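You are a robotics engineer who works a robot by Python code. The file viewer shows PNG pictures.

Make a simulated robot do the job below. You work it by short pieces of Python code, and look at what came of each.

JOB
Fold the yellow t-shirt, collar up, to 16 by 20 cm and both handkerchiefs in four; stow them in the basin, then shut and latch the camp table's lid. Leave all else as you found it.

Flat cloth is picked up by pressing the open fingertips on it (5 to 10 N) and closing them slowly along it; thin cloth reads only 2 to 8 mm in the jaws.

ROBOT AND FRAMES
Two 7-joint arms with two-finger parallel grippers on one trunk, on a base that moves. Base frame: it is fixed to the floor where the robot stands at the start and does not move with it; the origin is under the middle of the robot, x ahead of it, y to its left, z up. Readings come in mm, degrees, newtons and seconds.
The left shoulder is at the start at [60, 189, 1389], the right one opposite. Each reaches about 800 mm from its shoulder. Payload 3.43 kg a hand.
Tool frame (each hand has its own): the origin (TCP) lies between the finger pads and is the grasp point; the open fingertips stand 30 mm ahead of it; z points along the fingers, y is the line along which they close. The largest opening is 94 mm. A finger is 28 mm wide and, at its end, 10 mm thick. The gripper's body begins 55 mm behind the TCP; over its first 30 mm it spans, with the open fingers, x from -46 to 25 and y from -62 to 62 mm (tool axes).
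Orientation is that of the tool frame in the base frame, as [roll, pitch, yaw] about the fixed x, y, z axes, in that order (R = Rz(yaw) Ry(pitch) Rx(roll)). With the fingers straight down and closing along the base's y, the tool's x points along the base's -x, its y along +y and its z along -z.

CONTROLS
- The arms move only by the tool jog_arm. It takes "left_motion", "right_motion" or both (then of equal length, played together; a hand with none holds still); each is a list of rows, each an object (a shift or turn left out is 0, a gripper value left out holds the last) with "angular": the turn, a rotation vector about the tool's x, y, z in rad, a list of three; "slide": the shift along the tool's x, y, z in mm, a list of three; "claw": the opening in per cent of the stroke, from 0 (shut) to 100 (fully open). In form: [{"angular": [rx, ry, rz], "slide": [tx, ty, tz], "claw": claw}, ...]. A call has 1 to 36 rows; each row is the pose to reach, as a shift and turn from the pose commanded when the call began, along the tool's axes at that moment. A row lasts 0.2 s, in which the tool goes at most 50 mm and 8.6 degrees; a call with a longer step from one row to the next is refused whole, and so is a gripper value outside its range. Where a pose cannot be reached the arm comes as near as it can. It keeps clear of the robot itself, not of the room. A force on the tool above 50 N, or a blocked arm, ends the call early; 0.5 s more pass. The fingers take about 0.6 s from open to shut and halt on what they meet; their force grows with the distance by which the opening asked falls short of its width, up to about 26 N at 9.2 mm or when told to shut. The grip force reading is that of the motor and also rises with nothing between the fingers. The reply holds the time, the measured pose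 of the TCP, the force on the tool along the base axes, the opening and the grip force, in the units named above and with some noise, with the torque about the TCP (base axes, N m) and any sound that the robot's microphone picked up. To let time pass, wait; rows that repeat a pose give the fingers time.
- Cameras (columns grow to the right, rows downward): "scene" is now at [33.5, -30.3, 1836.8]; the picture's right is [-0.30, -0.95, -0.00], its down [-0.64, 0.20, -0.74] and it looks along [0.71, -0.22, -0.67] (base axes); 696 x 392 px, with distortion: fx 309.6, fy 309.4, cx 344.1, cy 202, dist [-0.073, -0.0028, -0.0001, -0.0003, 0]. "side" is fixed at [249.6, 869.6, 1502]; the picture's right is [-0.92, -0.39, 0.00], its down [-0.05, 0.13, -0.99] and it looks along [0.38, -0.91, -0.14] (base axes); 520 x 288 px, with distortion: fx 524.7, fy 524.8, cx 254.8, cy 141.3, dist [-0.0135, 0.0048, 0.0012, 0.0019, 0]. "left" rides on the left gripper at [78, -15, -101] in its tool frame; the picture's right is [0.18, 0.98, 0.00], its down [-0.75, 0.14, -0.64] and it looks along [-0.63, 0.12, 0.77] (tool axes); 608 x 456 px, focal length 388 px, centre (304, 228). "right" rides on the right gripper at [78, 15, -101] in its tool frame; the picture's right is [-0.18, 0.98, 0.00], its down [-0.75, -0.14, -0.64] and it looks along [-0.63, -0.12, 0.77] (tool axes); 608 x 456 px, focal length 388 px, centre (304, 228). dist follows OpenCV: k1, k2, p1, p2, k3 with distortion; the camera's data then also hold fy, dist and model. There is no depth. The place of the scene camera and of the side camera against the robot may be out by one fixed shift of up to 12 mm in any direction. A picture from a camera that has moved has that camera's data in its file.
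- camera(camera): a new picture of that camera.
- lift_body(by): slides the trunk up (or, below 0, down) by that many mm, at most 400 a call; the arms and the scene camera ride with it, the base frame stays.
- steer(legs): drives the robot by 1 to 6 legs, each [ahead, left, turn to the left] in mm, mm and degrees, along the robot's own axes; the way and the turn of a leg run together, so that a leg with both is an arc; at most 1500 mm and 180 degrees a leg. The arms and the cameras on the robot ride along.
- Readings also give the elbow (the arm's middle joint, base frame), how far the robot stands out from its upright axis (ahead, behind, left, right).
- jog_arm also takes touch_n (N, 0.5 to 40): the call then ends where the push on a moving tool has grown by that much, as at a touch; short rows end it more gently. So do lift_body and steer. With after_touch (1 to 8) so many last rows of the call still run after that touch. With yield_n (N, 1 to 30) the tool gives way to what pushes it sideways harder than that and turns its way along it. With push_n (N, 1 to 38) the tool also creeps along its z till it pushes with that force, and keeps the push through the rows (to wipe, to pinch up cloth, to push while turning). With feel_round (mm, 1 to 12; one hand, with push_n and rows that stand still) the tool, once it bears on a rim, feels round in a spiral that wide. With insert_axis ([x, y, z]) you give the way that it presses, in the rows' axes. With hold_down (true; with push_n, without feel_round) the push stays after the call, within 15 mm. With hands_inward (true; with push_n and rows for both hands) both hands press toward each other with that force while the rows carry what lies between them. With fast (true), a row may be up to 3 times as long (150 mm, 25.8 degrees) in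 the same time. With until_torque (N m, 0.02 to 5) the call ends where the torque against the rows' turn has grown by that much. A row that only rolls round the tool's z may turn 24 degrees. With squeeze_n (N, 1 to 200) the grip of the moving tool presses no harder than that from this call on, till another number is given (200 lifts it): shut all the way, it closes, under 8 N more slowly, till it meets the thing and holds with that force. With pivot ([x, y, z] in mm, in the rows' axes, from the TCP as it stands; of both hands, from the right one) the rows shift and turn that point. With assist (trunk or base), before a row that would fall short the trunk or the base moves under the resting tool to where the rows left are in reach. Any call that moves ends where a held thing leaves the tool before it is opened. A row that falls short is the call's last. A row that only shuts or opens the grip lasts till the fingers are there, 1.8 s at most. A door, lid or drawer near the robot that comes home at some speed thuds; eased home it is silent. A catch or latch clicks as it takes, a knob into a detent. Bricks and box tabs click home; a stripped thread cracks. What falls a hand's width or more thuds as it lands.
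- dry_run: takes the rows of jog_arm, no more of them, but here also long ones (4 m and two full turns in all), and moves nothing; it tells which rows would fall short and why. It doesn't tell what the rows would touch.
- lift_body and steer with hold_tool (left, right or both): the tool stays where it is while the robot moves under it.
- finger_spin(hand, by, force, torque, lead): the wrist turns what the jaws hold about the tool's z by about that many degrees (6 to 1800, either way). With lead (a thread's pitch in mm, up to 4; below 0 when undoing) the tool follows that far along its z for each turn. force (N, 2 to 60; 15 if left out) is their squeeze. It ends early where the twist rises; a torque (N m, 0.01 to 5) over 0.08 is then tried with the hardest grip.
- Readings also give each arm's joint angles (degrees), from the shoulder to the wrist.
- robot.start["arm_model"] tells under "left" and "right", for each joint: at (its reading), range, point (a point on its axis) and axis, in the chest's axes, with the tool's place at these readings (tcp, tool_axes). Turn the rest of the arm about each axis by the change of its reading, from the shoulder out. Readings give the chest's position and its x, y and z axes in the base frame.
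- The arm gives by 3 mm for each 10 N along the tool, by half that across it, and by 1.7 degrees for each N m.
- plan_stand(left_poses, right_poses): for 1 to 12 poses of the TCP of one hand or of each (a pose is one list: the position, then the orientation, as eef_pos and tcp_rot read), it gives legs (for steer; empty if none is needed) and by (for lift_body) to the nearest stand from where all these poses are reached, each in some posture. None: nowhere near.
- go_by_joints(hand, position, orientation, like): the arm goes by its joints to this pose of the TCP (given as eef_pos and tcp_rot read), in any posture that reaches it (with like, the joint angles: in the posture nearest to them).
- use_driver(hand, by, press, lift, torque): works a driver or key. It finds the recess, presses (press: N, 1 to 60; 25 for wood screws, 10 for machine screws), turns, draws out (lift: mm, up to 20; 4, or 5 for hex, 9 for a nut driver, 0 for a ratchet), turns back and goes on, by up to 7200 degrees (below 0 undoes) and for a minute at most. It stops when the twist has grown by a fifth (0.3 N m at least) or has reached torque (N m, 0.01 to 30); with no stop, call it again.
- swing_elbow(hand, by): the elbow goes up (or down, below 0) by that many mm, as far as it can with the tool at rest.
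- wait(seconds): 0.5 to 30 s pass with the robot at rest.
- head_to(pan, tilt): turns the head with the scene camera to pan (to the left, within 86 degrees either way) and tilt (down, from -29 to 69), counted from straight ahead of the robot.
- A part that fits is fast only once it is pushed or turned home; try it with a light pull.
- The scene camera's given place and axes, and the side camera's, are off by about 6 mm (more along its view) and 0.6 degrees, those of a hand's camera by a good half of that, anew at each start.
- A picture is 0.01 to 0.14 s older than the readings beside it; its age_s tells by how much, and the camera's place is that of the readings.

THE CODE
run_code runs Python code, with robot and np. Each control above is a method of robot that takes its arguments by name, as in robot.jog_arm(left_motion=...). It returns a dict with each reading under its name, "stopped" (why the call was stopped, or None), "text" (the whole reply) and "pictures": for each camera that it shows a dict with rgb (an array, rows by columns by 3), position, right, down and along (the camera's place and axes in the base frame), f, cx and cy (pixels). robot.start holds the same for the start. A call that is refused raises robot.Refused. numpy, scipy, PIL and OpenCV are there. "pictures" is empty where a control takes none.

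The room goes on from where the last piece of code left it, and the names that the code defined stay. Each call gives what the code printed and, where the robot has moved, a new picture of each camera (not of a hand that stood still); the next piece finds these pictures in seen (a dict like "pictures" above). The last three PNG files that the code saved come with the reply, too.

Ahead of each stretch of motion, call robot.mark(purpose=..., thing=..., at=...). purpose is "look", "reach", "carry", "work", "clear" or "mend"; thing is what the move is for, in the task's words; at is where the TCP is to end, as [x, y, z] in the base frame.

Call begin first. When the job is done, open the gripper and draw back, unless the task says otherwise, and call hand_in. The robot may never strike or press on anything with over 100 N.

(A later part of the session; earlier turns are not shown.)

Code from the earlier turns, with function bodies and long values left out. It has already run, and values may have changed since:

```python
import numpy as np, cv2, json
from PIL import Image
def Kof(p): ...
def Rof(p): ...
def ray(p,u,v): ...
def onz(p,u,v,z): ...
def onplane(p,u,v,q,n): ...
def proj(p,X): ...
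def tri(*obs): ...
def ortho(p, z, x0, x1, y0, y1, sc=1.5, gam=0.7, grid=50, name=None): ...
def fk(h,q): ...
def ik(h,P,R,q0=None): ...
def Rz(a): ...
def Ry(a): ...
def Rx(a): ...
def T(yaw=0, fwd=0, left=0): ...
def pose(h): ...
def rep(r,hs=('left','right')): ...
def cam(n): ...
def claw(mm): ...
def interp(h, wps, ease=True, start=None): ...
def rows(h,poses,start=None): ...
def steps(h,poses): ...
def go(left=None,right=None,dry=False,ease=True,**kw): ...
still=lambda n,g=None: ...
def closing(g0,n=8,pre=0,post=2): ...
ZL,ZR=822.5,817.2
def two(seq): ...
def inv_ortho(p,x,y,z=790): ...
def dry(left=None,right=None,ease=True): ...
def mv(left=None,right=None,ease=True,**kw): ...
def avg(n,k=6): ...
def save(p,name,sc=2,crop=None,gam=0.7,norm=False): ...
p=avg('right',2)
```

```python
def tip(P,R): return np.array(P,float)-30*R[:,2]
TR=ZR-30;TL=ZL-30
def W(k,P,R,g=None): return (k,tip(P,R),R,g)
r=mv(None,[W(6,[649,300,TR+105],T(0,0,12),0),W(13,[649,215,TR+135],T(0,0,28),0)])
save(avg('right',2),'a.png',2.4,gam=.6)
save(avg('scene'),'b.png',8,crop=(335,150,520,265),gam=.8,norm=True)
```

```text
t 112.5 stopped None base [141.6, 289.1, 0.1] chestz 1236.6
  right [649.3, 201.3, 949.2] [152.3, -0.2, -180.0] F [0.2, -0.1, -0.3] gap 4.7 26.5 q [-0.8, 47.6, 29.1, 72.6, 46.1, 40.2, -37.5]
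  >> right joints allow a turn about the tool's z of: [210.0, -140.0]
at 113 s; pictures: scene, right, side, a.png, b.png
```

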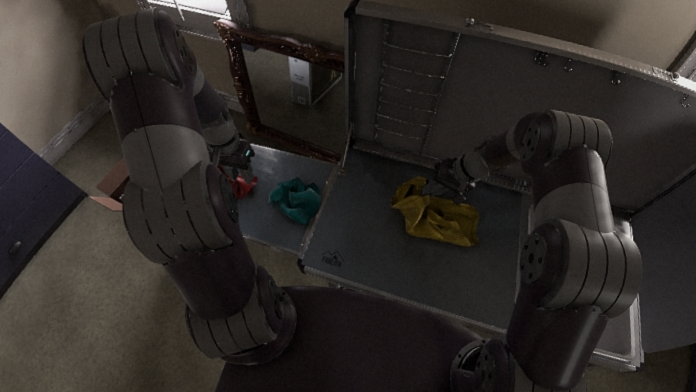

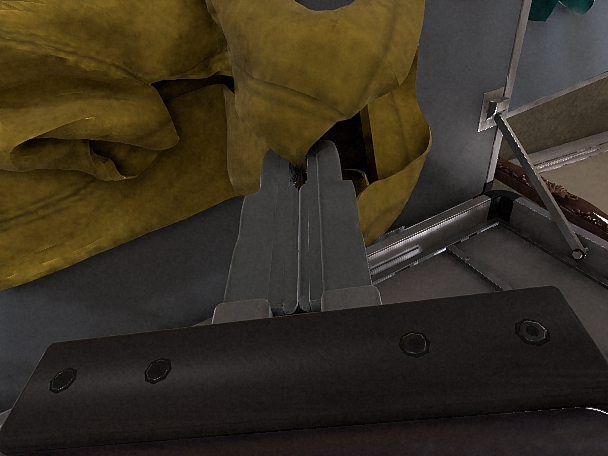

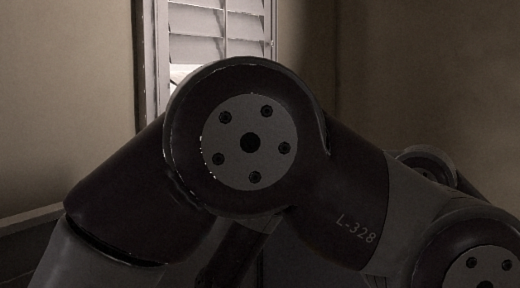

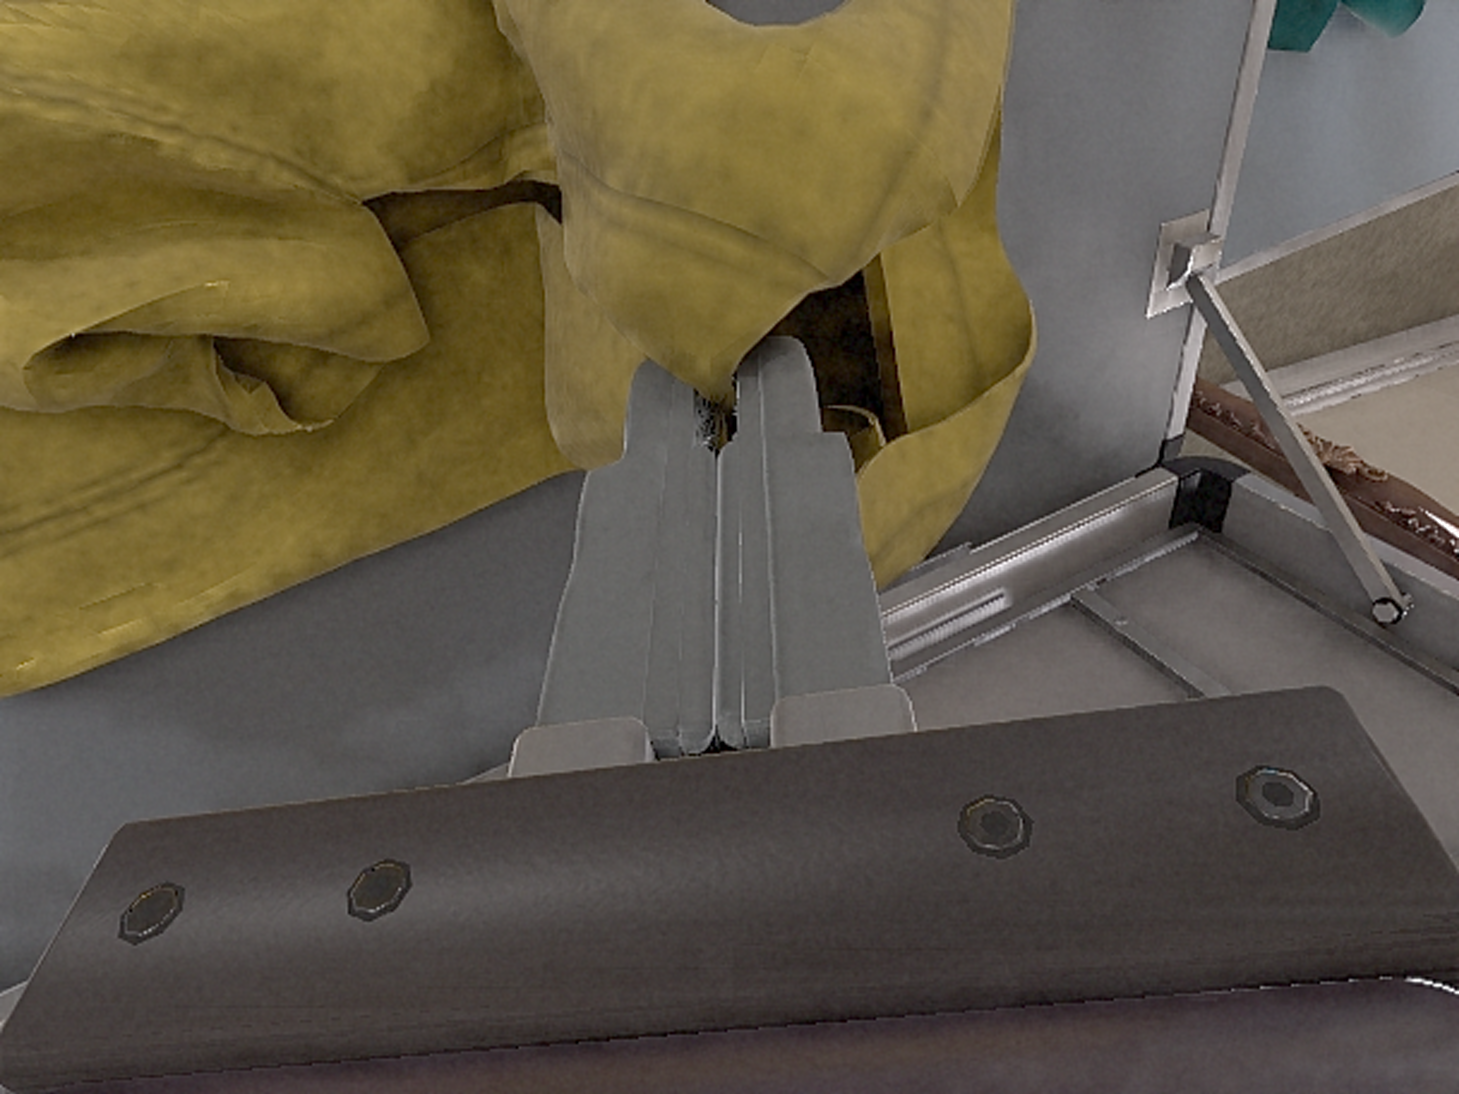

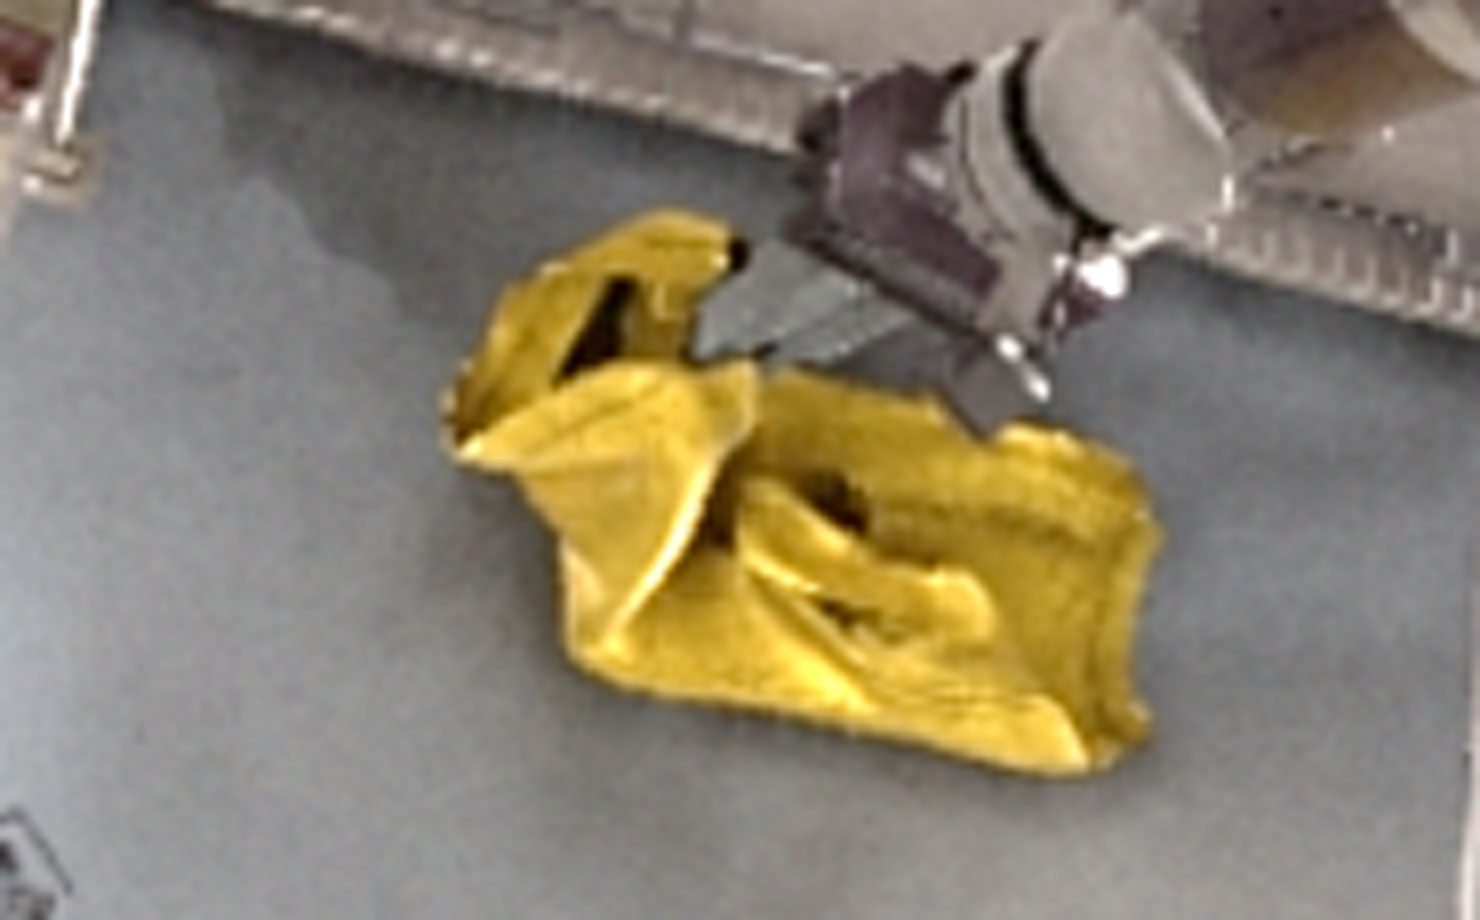

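```python
def ortho(p,z,x0,x1,y0,y1,sc=1.5,gam=0.7,grid=50,name=None,norm=False):
    W_=int((y1-y0)*sc);H=int((x1-x0)*sc)
    yy=y1-(np.arange(W_)+.5)/sc; xx=x1-(np.arange(H)+.5)/sc
    Y,X=np.meshgrid(yy,xx)
    uv=proj(p,np.stack([X.ravel(),Y.ravel(),np.full(X.size,z)],1)).astype(np.float32)
    im=cv2.remap(p['rgb'].astype(np.float32),uv[:,0].reshape(H,W_),uv[:,1].reshape(H,W_),cv2.INTER_CUBIC)/255
    if norm: im=im/np.percentile(im,99.5)
    im=(255*np.clip(im,0,1)**gam).astype(np.uint8)
    if grid:
        ov=im.copy()
        for x in np.arange(np.ceil(x0/grid)*grid,x1,grid):
            r=int((x1-x)*sc);cv2.line(ov,(0,r),(W_,r),(255,255,255),1)
        for y in np.arange(np.ceil(y0/grid)*grid,y1,grid):
            c=int((y1-y)*sc);cv2.line(ov,(c,0),(c,H),(255,255,255),1)
        im=cv2.addWeighted(im,.75,ov,.25,0)
        for x in np.arange(np.ceil(x0/grid)*grid,x1,grid):
            r=int((x1-x)*sc);cv2.putText(im,str(int(x)),(2,r-2),0,.42,(0,255,255),1)
        for y in np.arange(np.ceil(y0/grid)*grid,y1,grid):
            c=int((y1-y)*sc);cv2.putText(im,str(int(y)),(c+2,12),0,.42,(0,255,255),1)
    if name: Image.fromarray(im).save(name)
    return im
ortho(avg('scene'),795,500,800,-80,330,3,name='a.png',gam=.8,grid=20,norm=True)
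r=mv(None,[W(6,[649,150,TR+112],T(0,0,42),0),W(13,[649,92,TR+45],T(0,0,55),0)])
save(avg('right',2),'b.png',2.4,gam=.6)
ortho(avg('scene'),805,500,800,-80,330,3,name='c.png',gam=.8,grid=20,norm=True)
```

```text
right hand would fall short: row 8, 9, 10, 11, 12, 13 (row 8: joint 6 at its end (1 is at the shoulder); short by 17.0 mm and 3.0 degrees; another posture of the arm reaches the last pose; with assist the robot looks for a place from which the rows are in reach)
Traceback (most recent call last):
  File "code28", line 24, in <module>
    r=mv(None,[W(6,[649,150,TR+112],T(0,0,42),0),W(13,[649,92,TR+45],T(0,0,55),0)])
  File "code19", line 12, in mv
    if not dry(left,right,ease): raise RuntimeError('dry run failed')
                                 ^^^^^^^^^^^^^^^^^^^^^^^^^^^^^^^^^^^^
RuntimeError: dry run failed
at 113 s; pictures: scene, side, a.png
```

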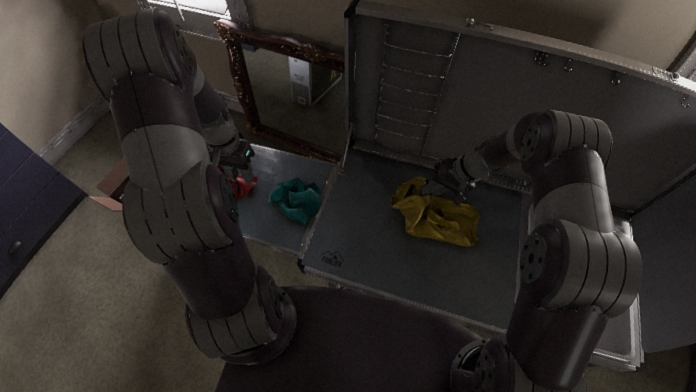

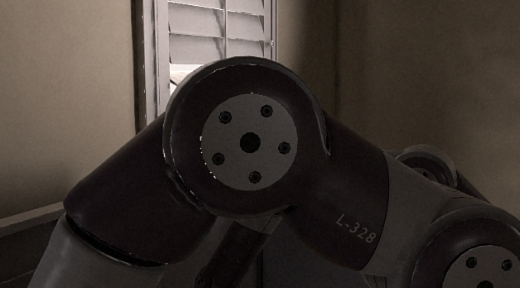

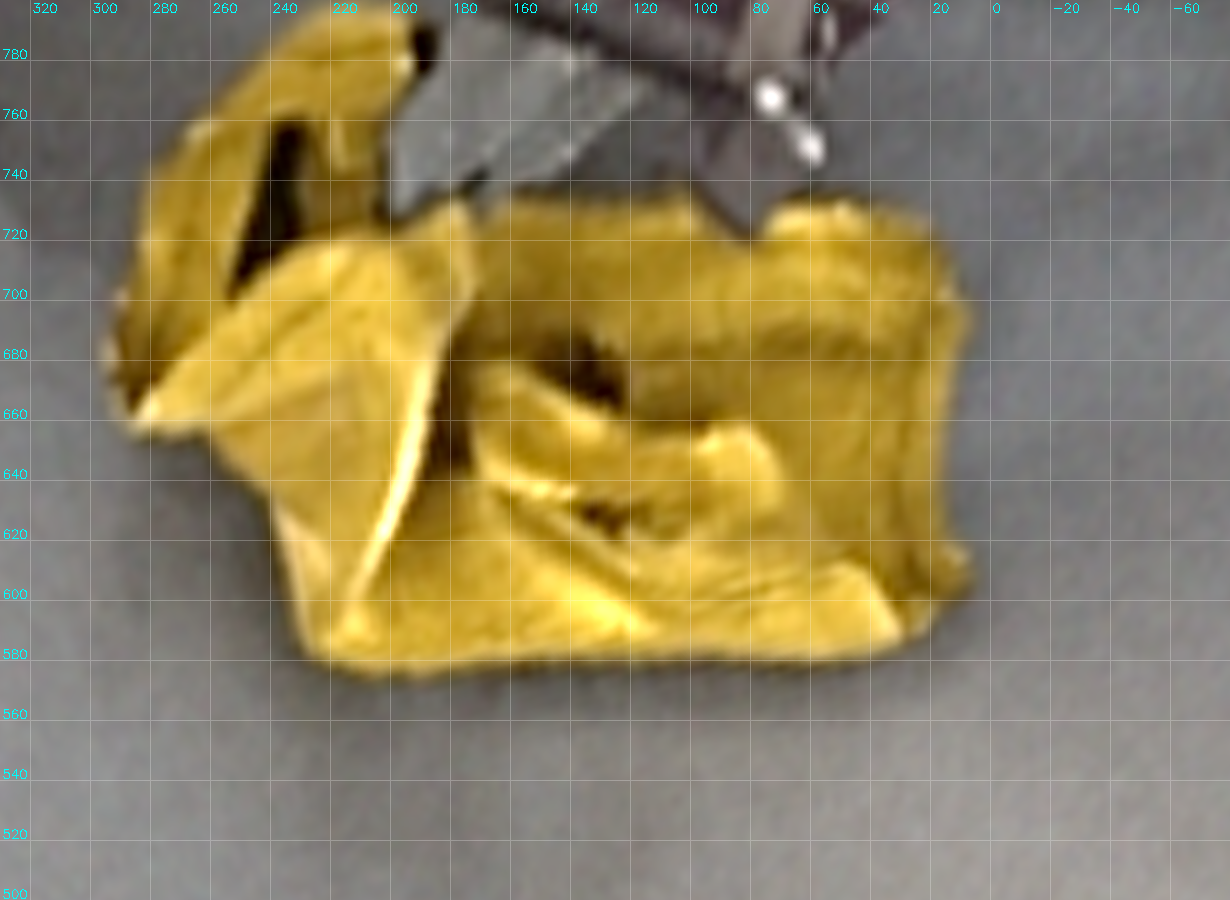

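```python
r=mv(None,[W(6,[650,150,TR+112],T(0,3,34),0),W(13,[651,92,TR+48],T(0,8,38),0)])
save(avg('right',2),'b.png',2.4,gam=.6)
ortho(avg('scene'),805,500,800,-80,330,3,name='c.png',gam=.8,grid=20,norm=True)
```

```text
t 116.3 stopped None base [141.6, 289.1, 0.1] chestz 1236.4
  right [647.5, 74.2, 858.5] [141.9, 6.3, 175.2] F [0.1, -0.3, -0.2] gap 4.7 26.3 q [19.7, 64.6, 33.0, 57.1, 57.0, 47.5, -65.2]
  >> right joints allow a turn about the tool's z of: [240.0, -120.0]
at 116 s; pictures: scene, right, side, b.png, c.png
```

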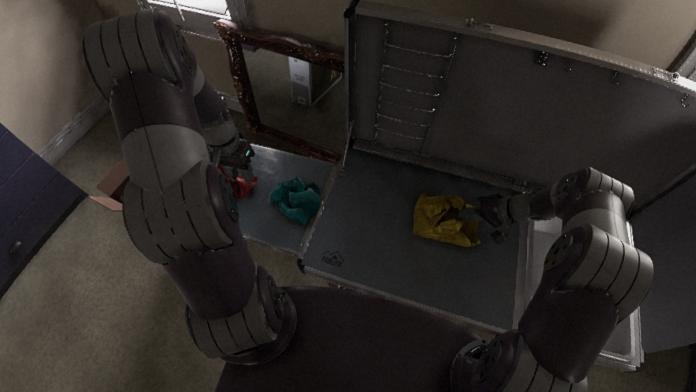

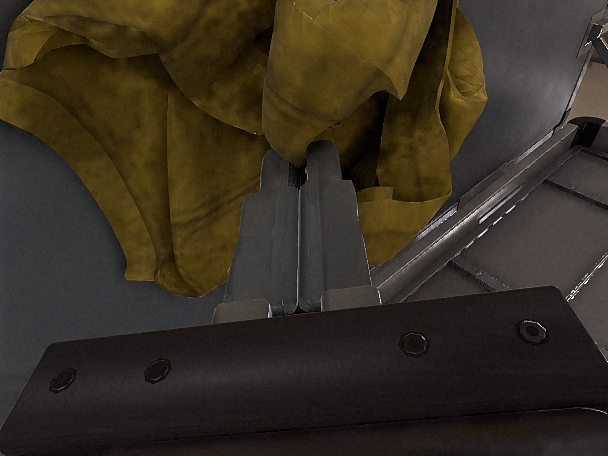

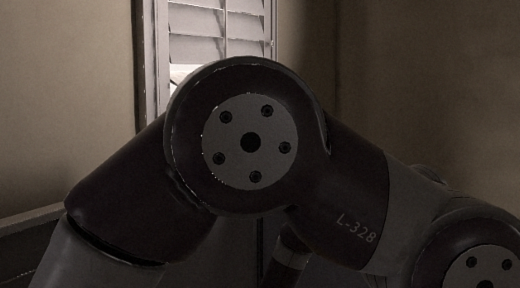

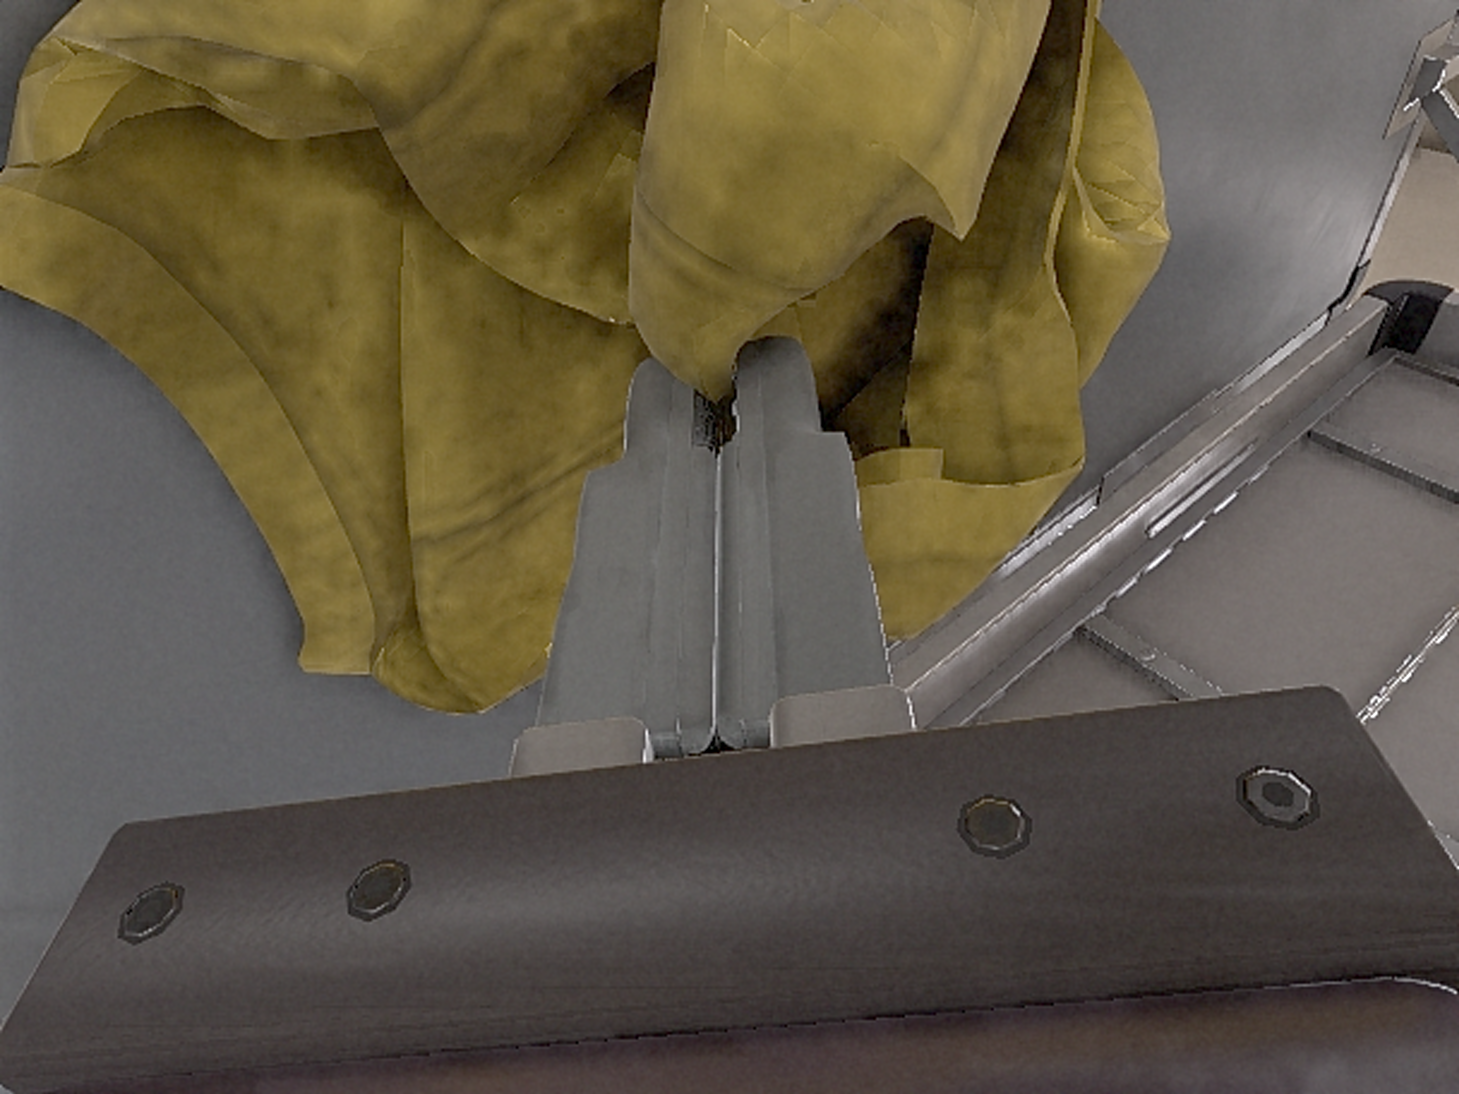

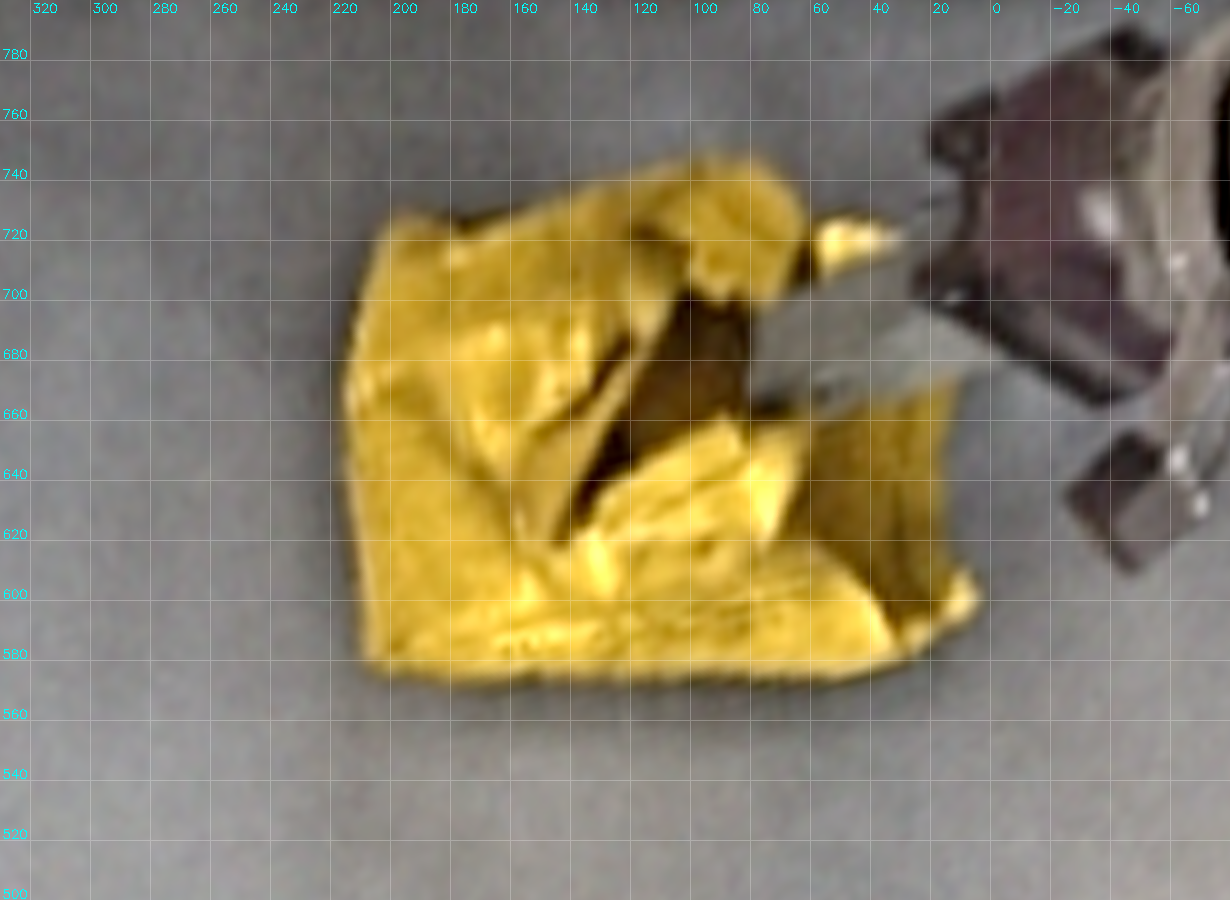

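```python
robot.mark(purpose="mend",thing="yellow t-shirt: hold the fold down to smooth the hem half",at=[648,205,ZL+8])
RLp=T(-90,0,-15)
r=mv([(8,[570,480,1030],T(-40,0,-5),None),W(19,[645,232,TL+105],RLp,66)],None)
B={n:avg(n,3) for n in('scene','left','right')}
save(B['left'],'a.png',2.4,gam=.8)
```

```text
t 121.0 stopped None base [141.6, 289.1, 0.1] chestz 1236.4
  left [644.7, 240.4, 926.4] [180.0, 15.0, 89.9] F [0.0, 0.3, 0.4] gap 64.5 0.2 q [-22.4, 58.0, 16.6, 71.2, 27.5, 31.3, -90.9]
  >> left joints allow a turn about the tool's z of: [80.0, -260.0]
at 121 s; pictures: scene, left, side, a.png
```

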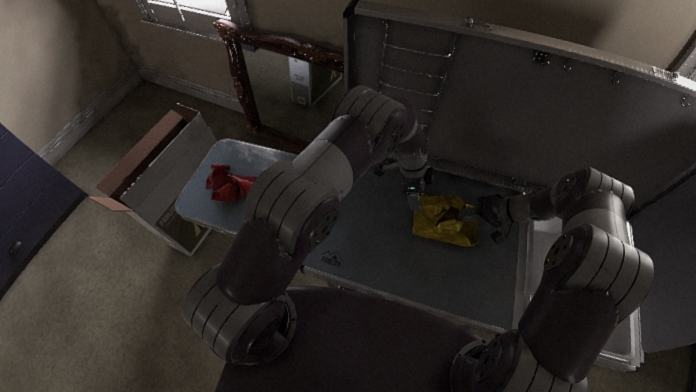

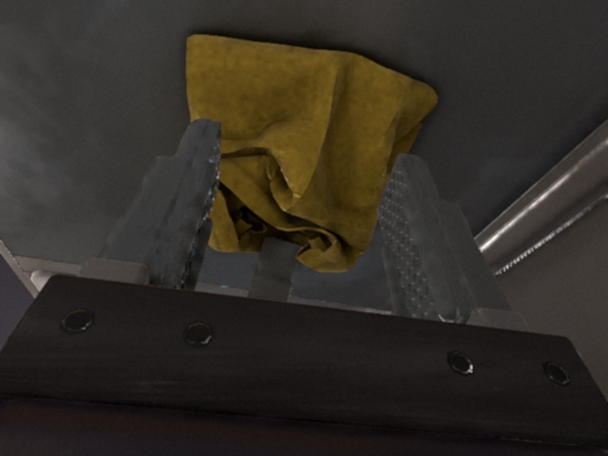

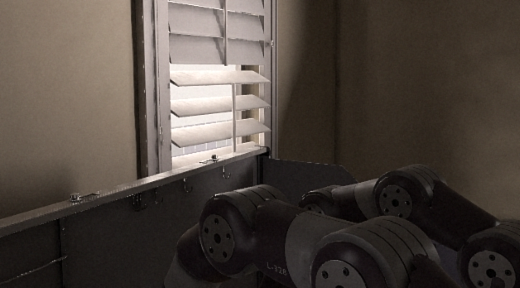

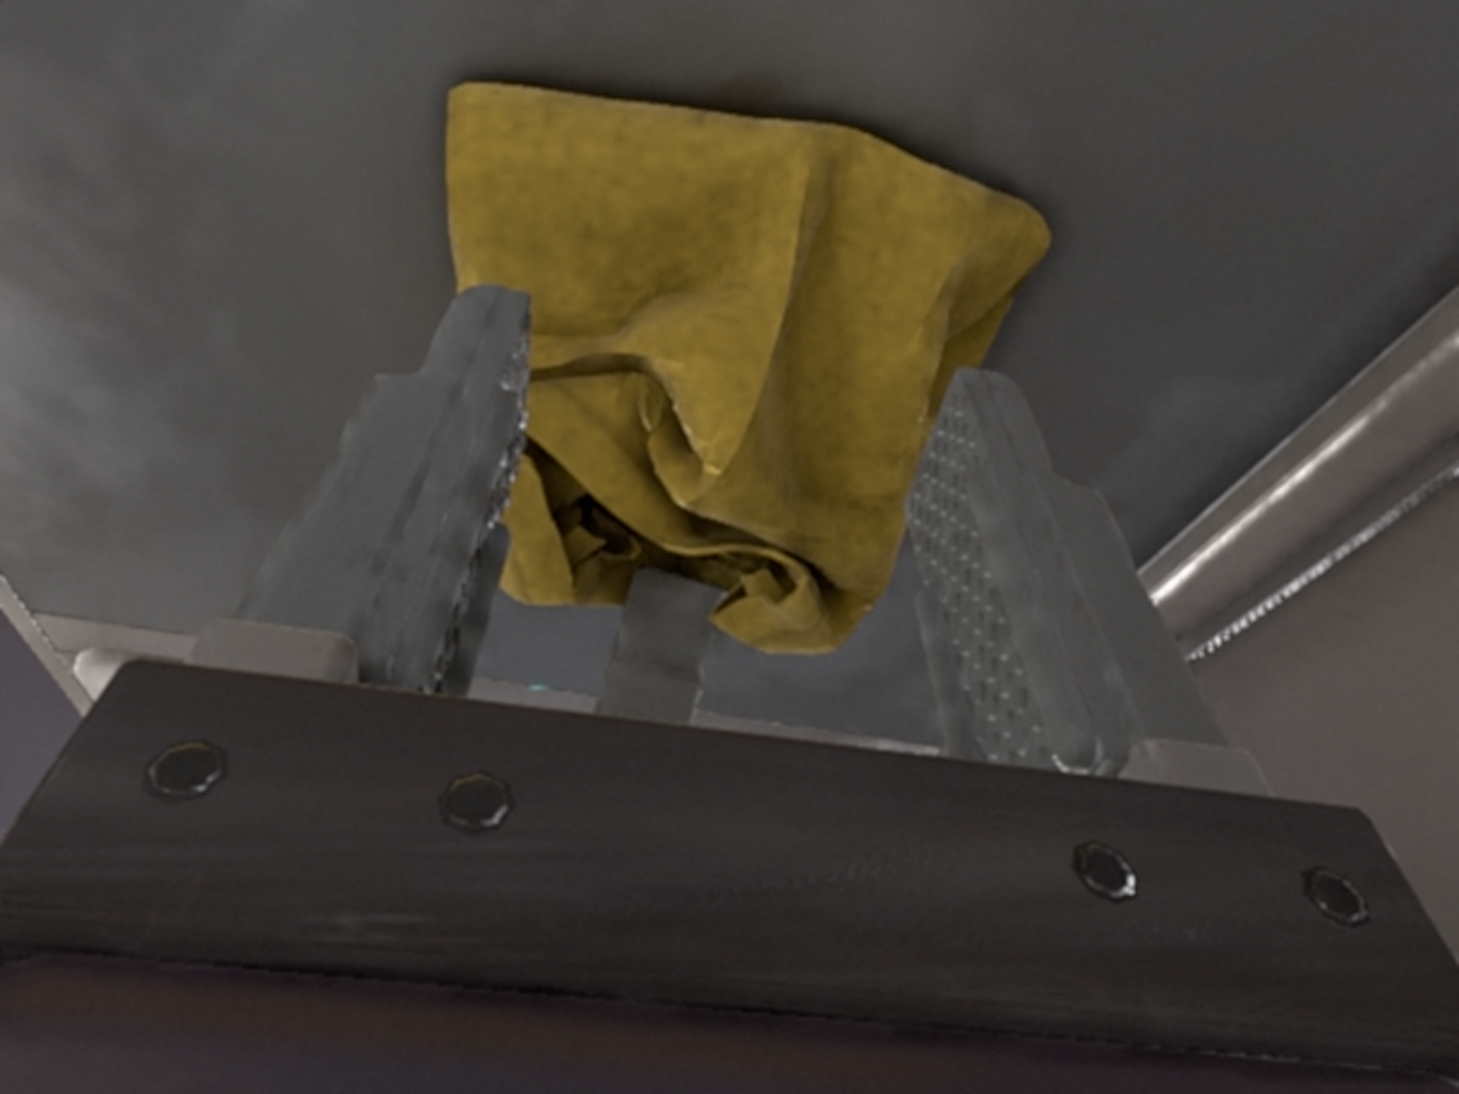

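```python
def mark_pts(p,pts,name,sc=3,crop=None,gam=.7):
    im=p['rgb'].astype(np.float32)/255;x0=y0=0
    if crop: im=im[crop[1]:crop[3],crop[0]:crop[2]];x0,y0=crop[:2]
    im=im/np.percentile(im,99.5)
    im=(255*np.clip(cv2.resize(np.clip(im,0,1)**gam,None,fx=sc,fy=sc,interpolation=cv2.INTER_CUBIC),0,1)).astype(np.uint8)
    for i,X in enumerate(pts):
        u,v=proj(p,X)[0];c=(int((u-x0+.5)*sc),int((v-y0+.5)*sc));cv2.circle(im,c,3,(255,0,255),-1);cv2.putText(im,str(i),(c[0]+4,c[1]-4),0,.5,(255,0,255),1)
    Image.fromarray(im).save(name)
l,rr=B['left'],B['right']
print('hump',tri((l,712/2.4,470/2.4),(rr,1167/2.4,237/2.4)))
print('hem far',tri((l,790/2.4,552/2.4),(rr,1083/2.4,465/2.4)))
print('hem mid',tri((l,670/2.4,548/2.4),(rr,1050/2.4,265/2.4)))
print('hem near',tri((l,560/2.4,465/2.4),(rr,1085/2.4,60/2.4)))
for u,v in[(462,84),(850,126),(1048,235)]: print(onz(l,u/2.4,v/2.4,803))
save(rr,'a.png',2.4,gam=.6)
save(B['scene'],'b.png',12,crop=(405,180,500,255),gam=.8,norm=True)
```

```text
hump (array([651. , 170.7, 859.9]), [1.9, 1.9])
hem far (array([678.3, 143.6, 864.6]), [5.4, 5.4])
hem mid (array([642.8, 139. , 860. ]), [0.8, 0.8])
hem near (array([615.2, 154.2, 852. ]), [3.1, 3.1])
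[581.4 222.8 803. ]
[667.9 230.8 803. ]
[723.7 213.4 803. ]
at 121 s; pictures: a.png, b.png
```

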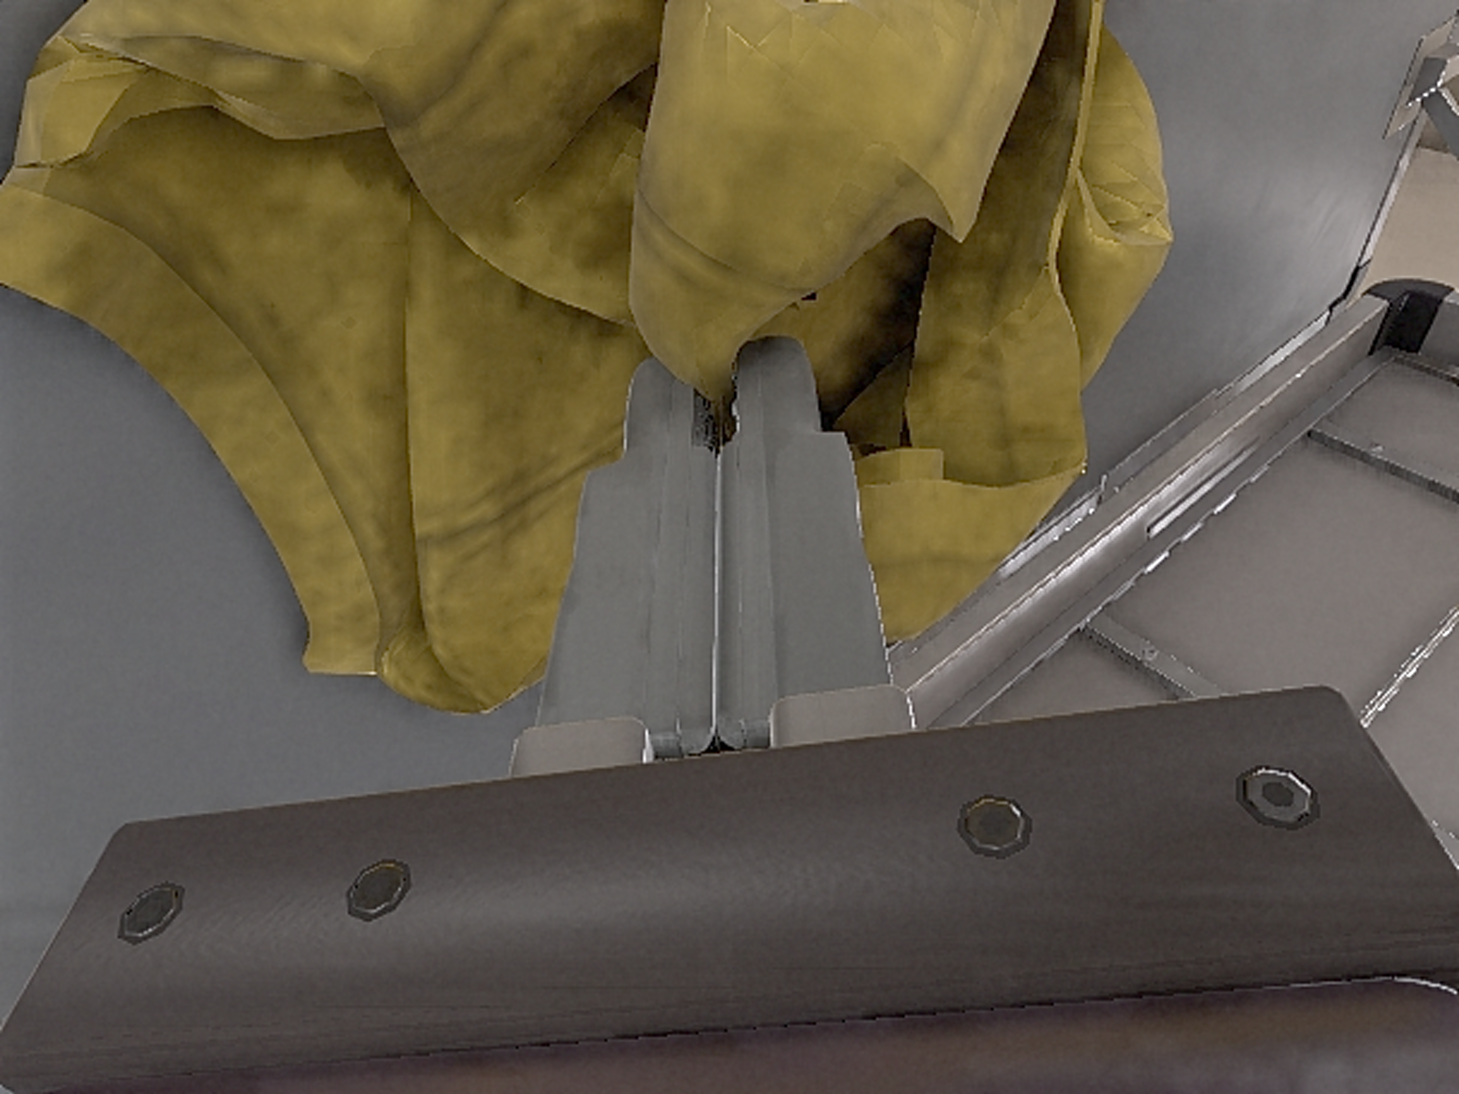

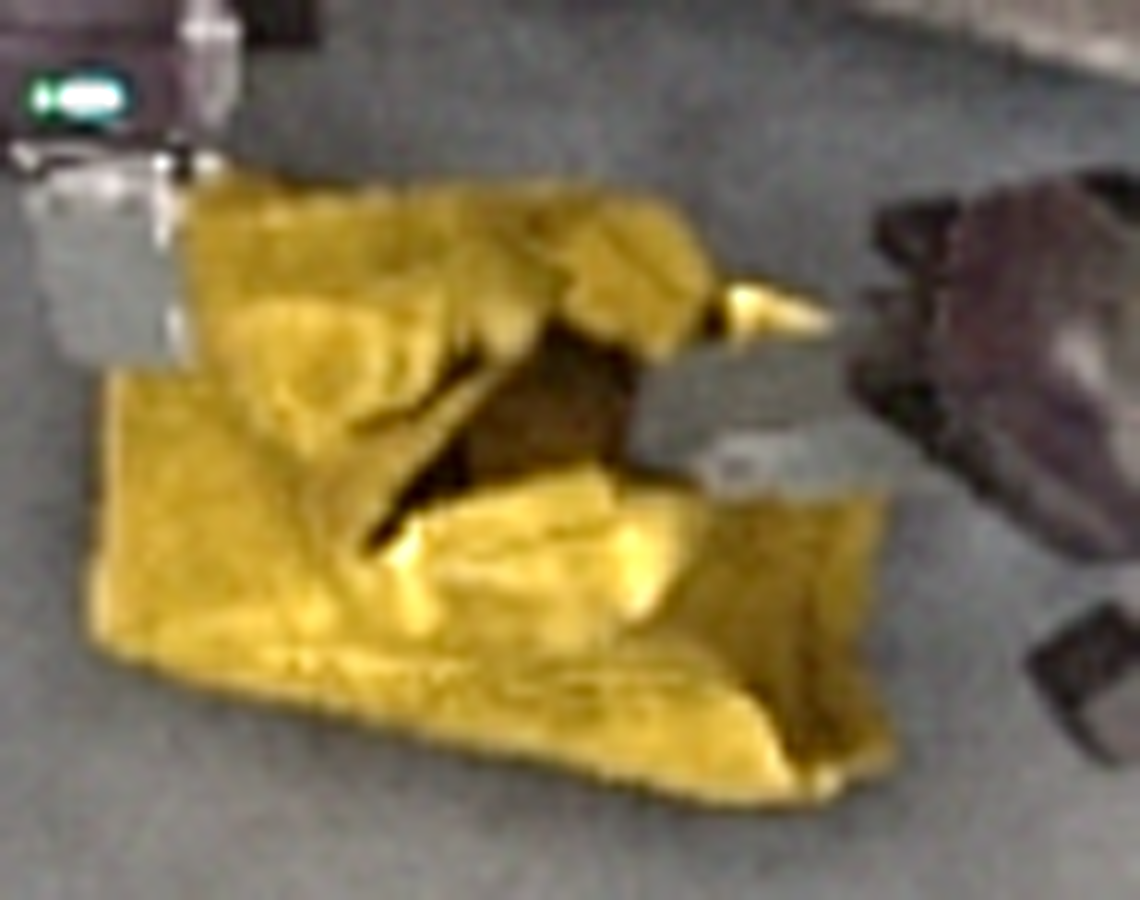

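```python
robot.mark(purpose="mend",thing="yellow t-shirt: take the front panel's hem edge",at=[632,133,868])
R1=T(0,8,38);R2=T(-15,4,24)
r=mv(None,[W(3,[651,88,TR+46],R1,20),W(6,[649,80,TR+72],R1,22),W(10,[638,112,TR+98],T(-10,5,28),26),W(13,[633,134,TR+85],R2,26)])
save(avg('right',2),'a.png',2.4,gam=.6);save(avg('left',2),'b.png',2.4,gam=.7)
```

```text
t 124.3 stopped None base [141.6, 289.1, 0.1] chestz 1236.4
  right [629.9, 122.1, 899.4] [155.5, -2.3, 164.9] F [0.0, -0.3, -0.3] gap 26.4 0.1 q [8.3, 49.1, 34.5, 74.1, 51.4, 32.1, -39.3]
  >> right joints allow a turn about the tool's z of: [220.0, -150.0]
at 124 s; pictures: scene, right, side, a.png, b.png
```

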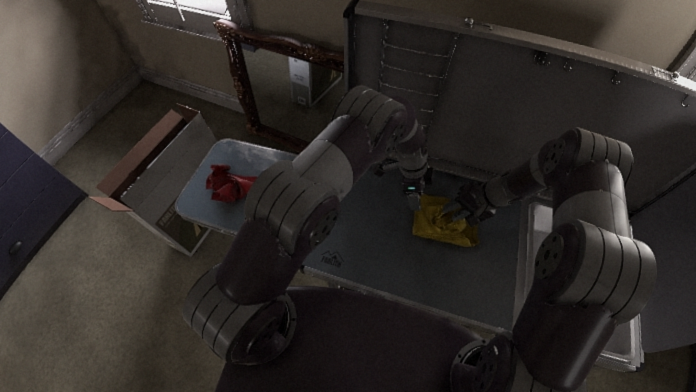

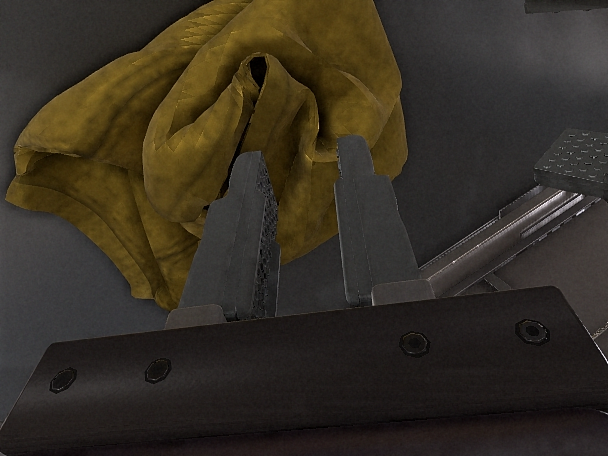

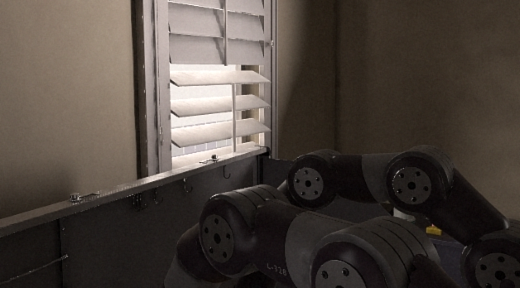

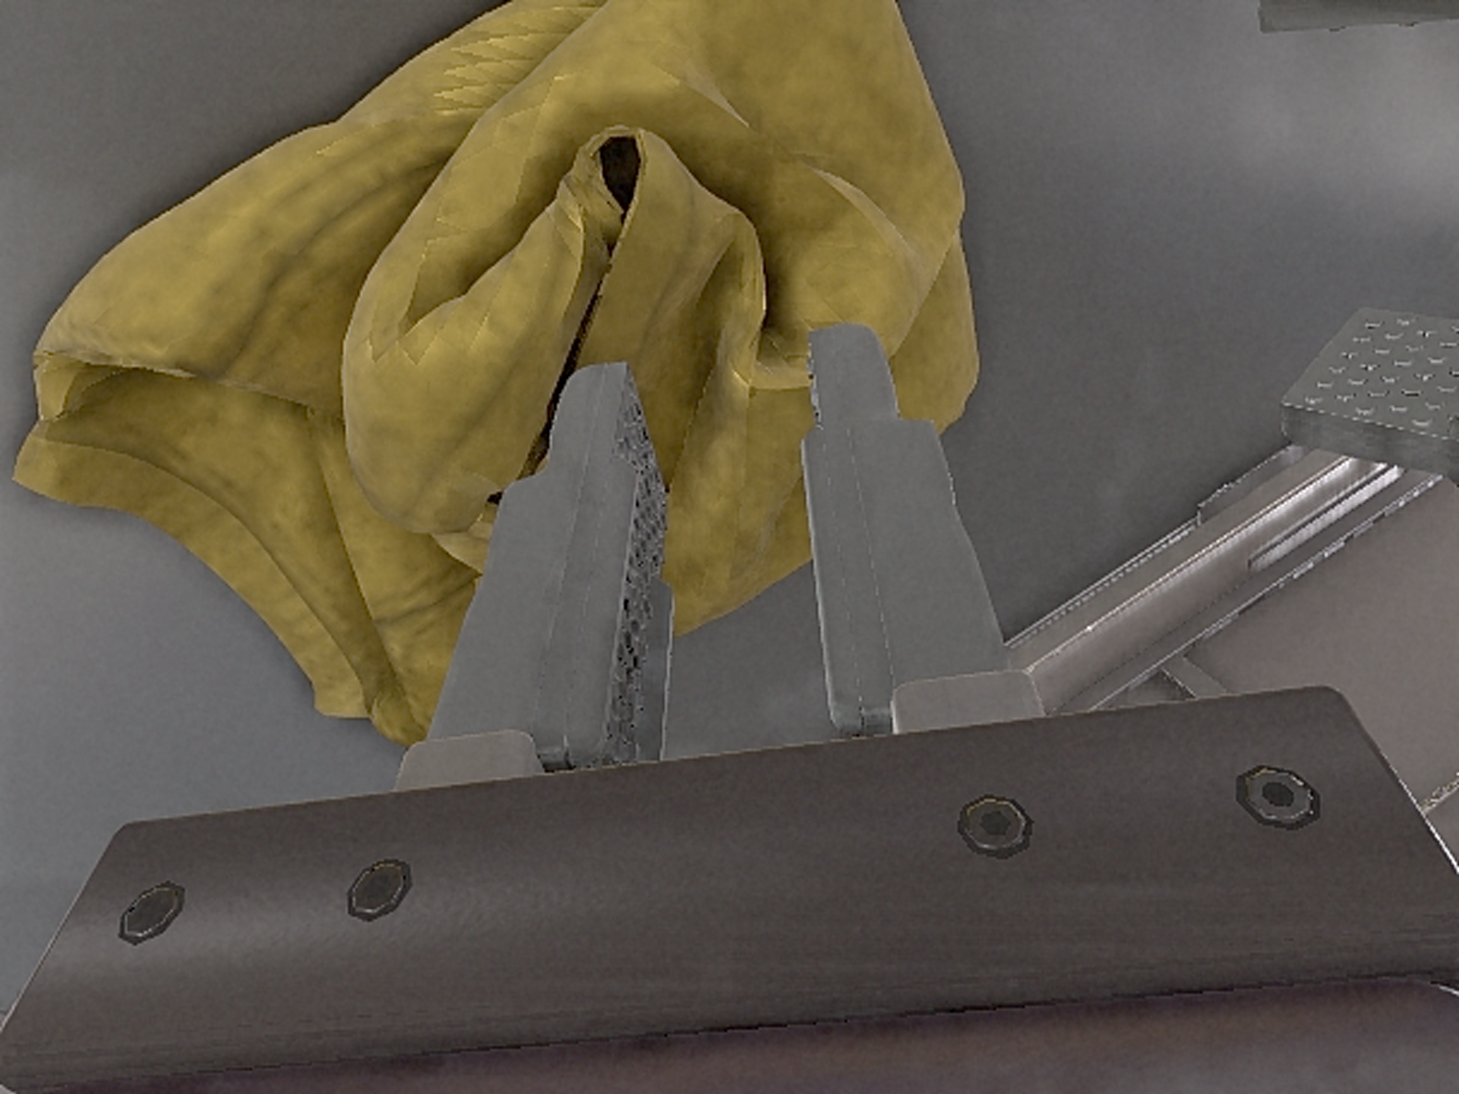

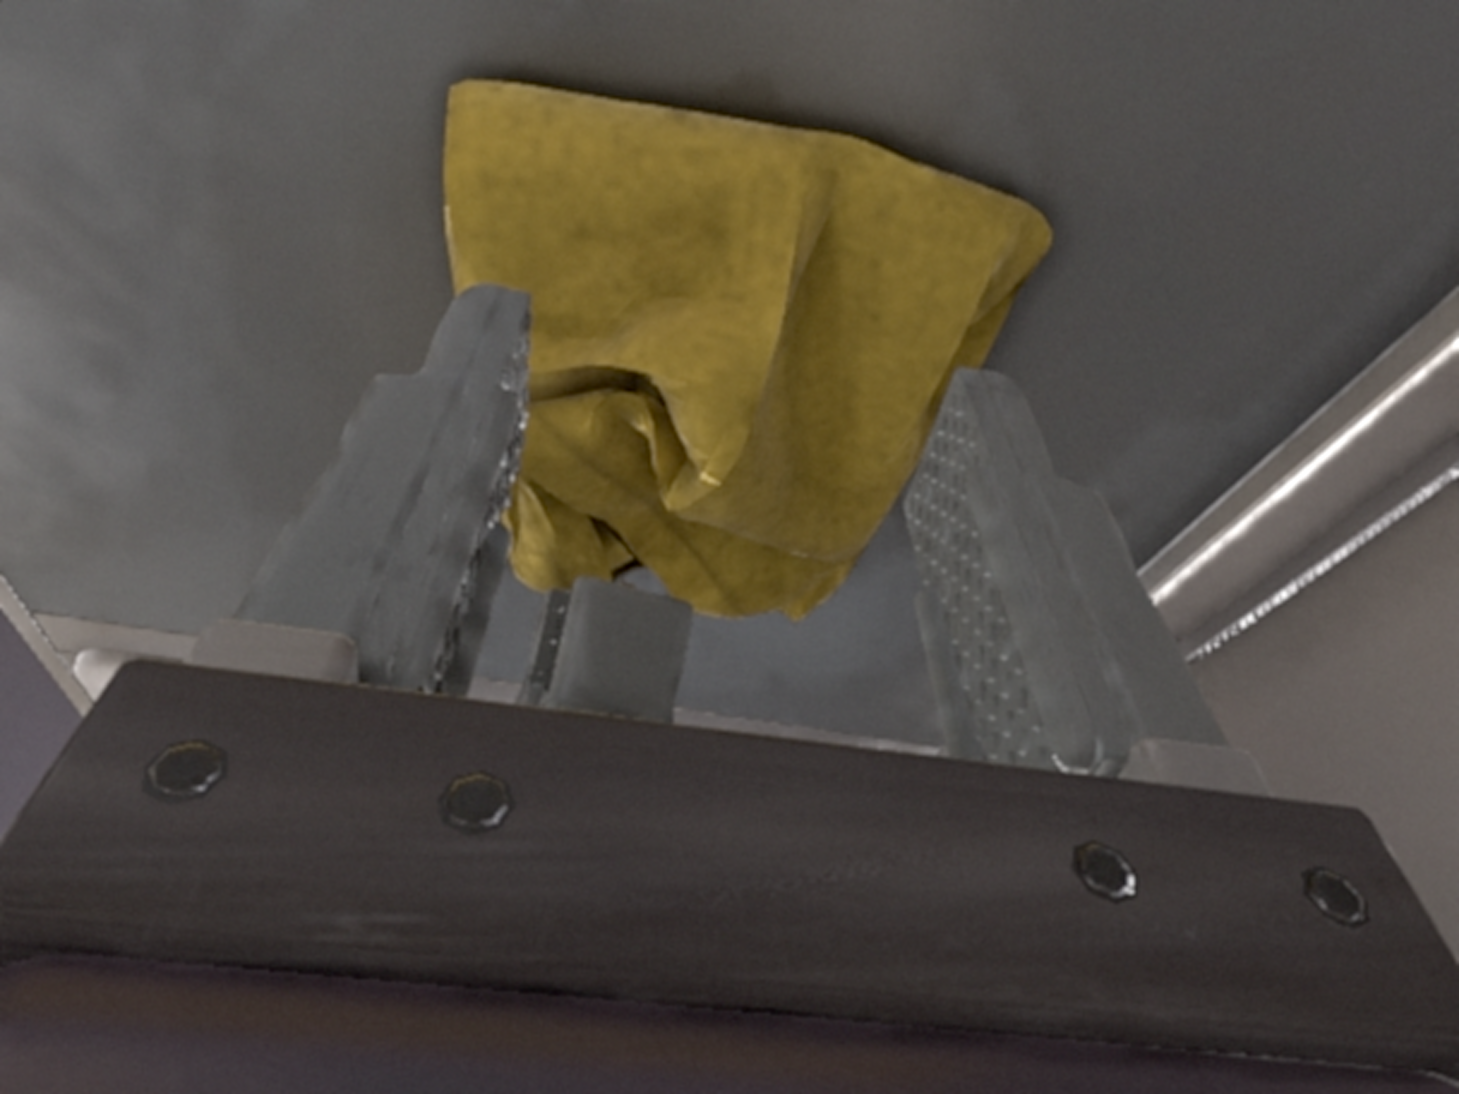

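```python
C={n:avg(n,4) for n in('scene','left','right')}
l,rr=C['left'],C['right']
pts=[onz(rr,620/2.4,130/2.4,z) for z in range(820,880,10)]+[onz(rr,600/2.4,275/2.4,z) for z in range(820,870,10)]
for i,X in enumerate(pts): print(i,X)
mark_pts(l,pts,'a.png',5,crop=(160,100,400,300))
mark_pts(C['scene'],pts,'b.png',14,crop=(405,180,490,255))
```

```text
0 [602.  150.4 820. ]
1 [599.1 148.4 830. ]
2 [596.3 146.3 840. ]
3 [593.5 144.2 850. ]
4 [590.6 142.2 860. ]
5 [587.8 140.1 870. ]
6 [622.5 132.9 820. ]
7 [618.5 131.8 830. ]
8 [614.5 130.7 840. ]
9 [610.6 129.7 850. ]
10 [606.6 128.6 860. ]
at 124 s; pictures: a.png, b.png
```

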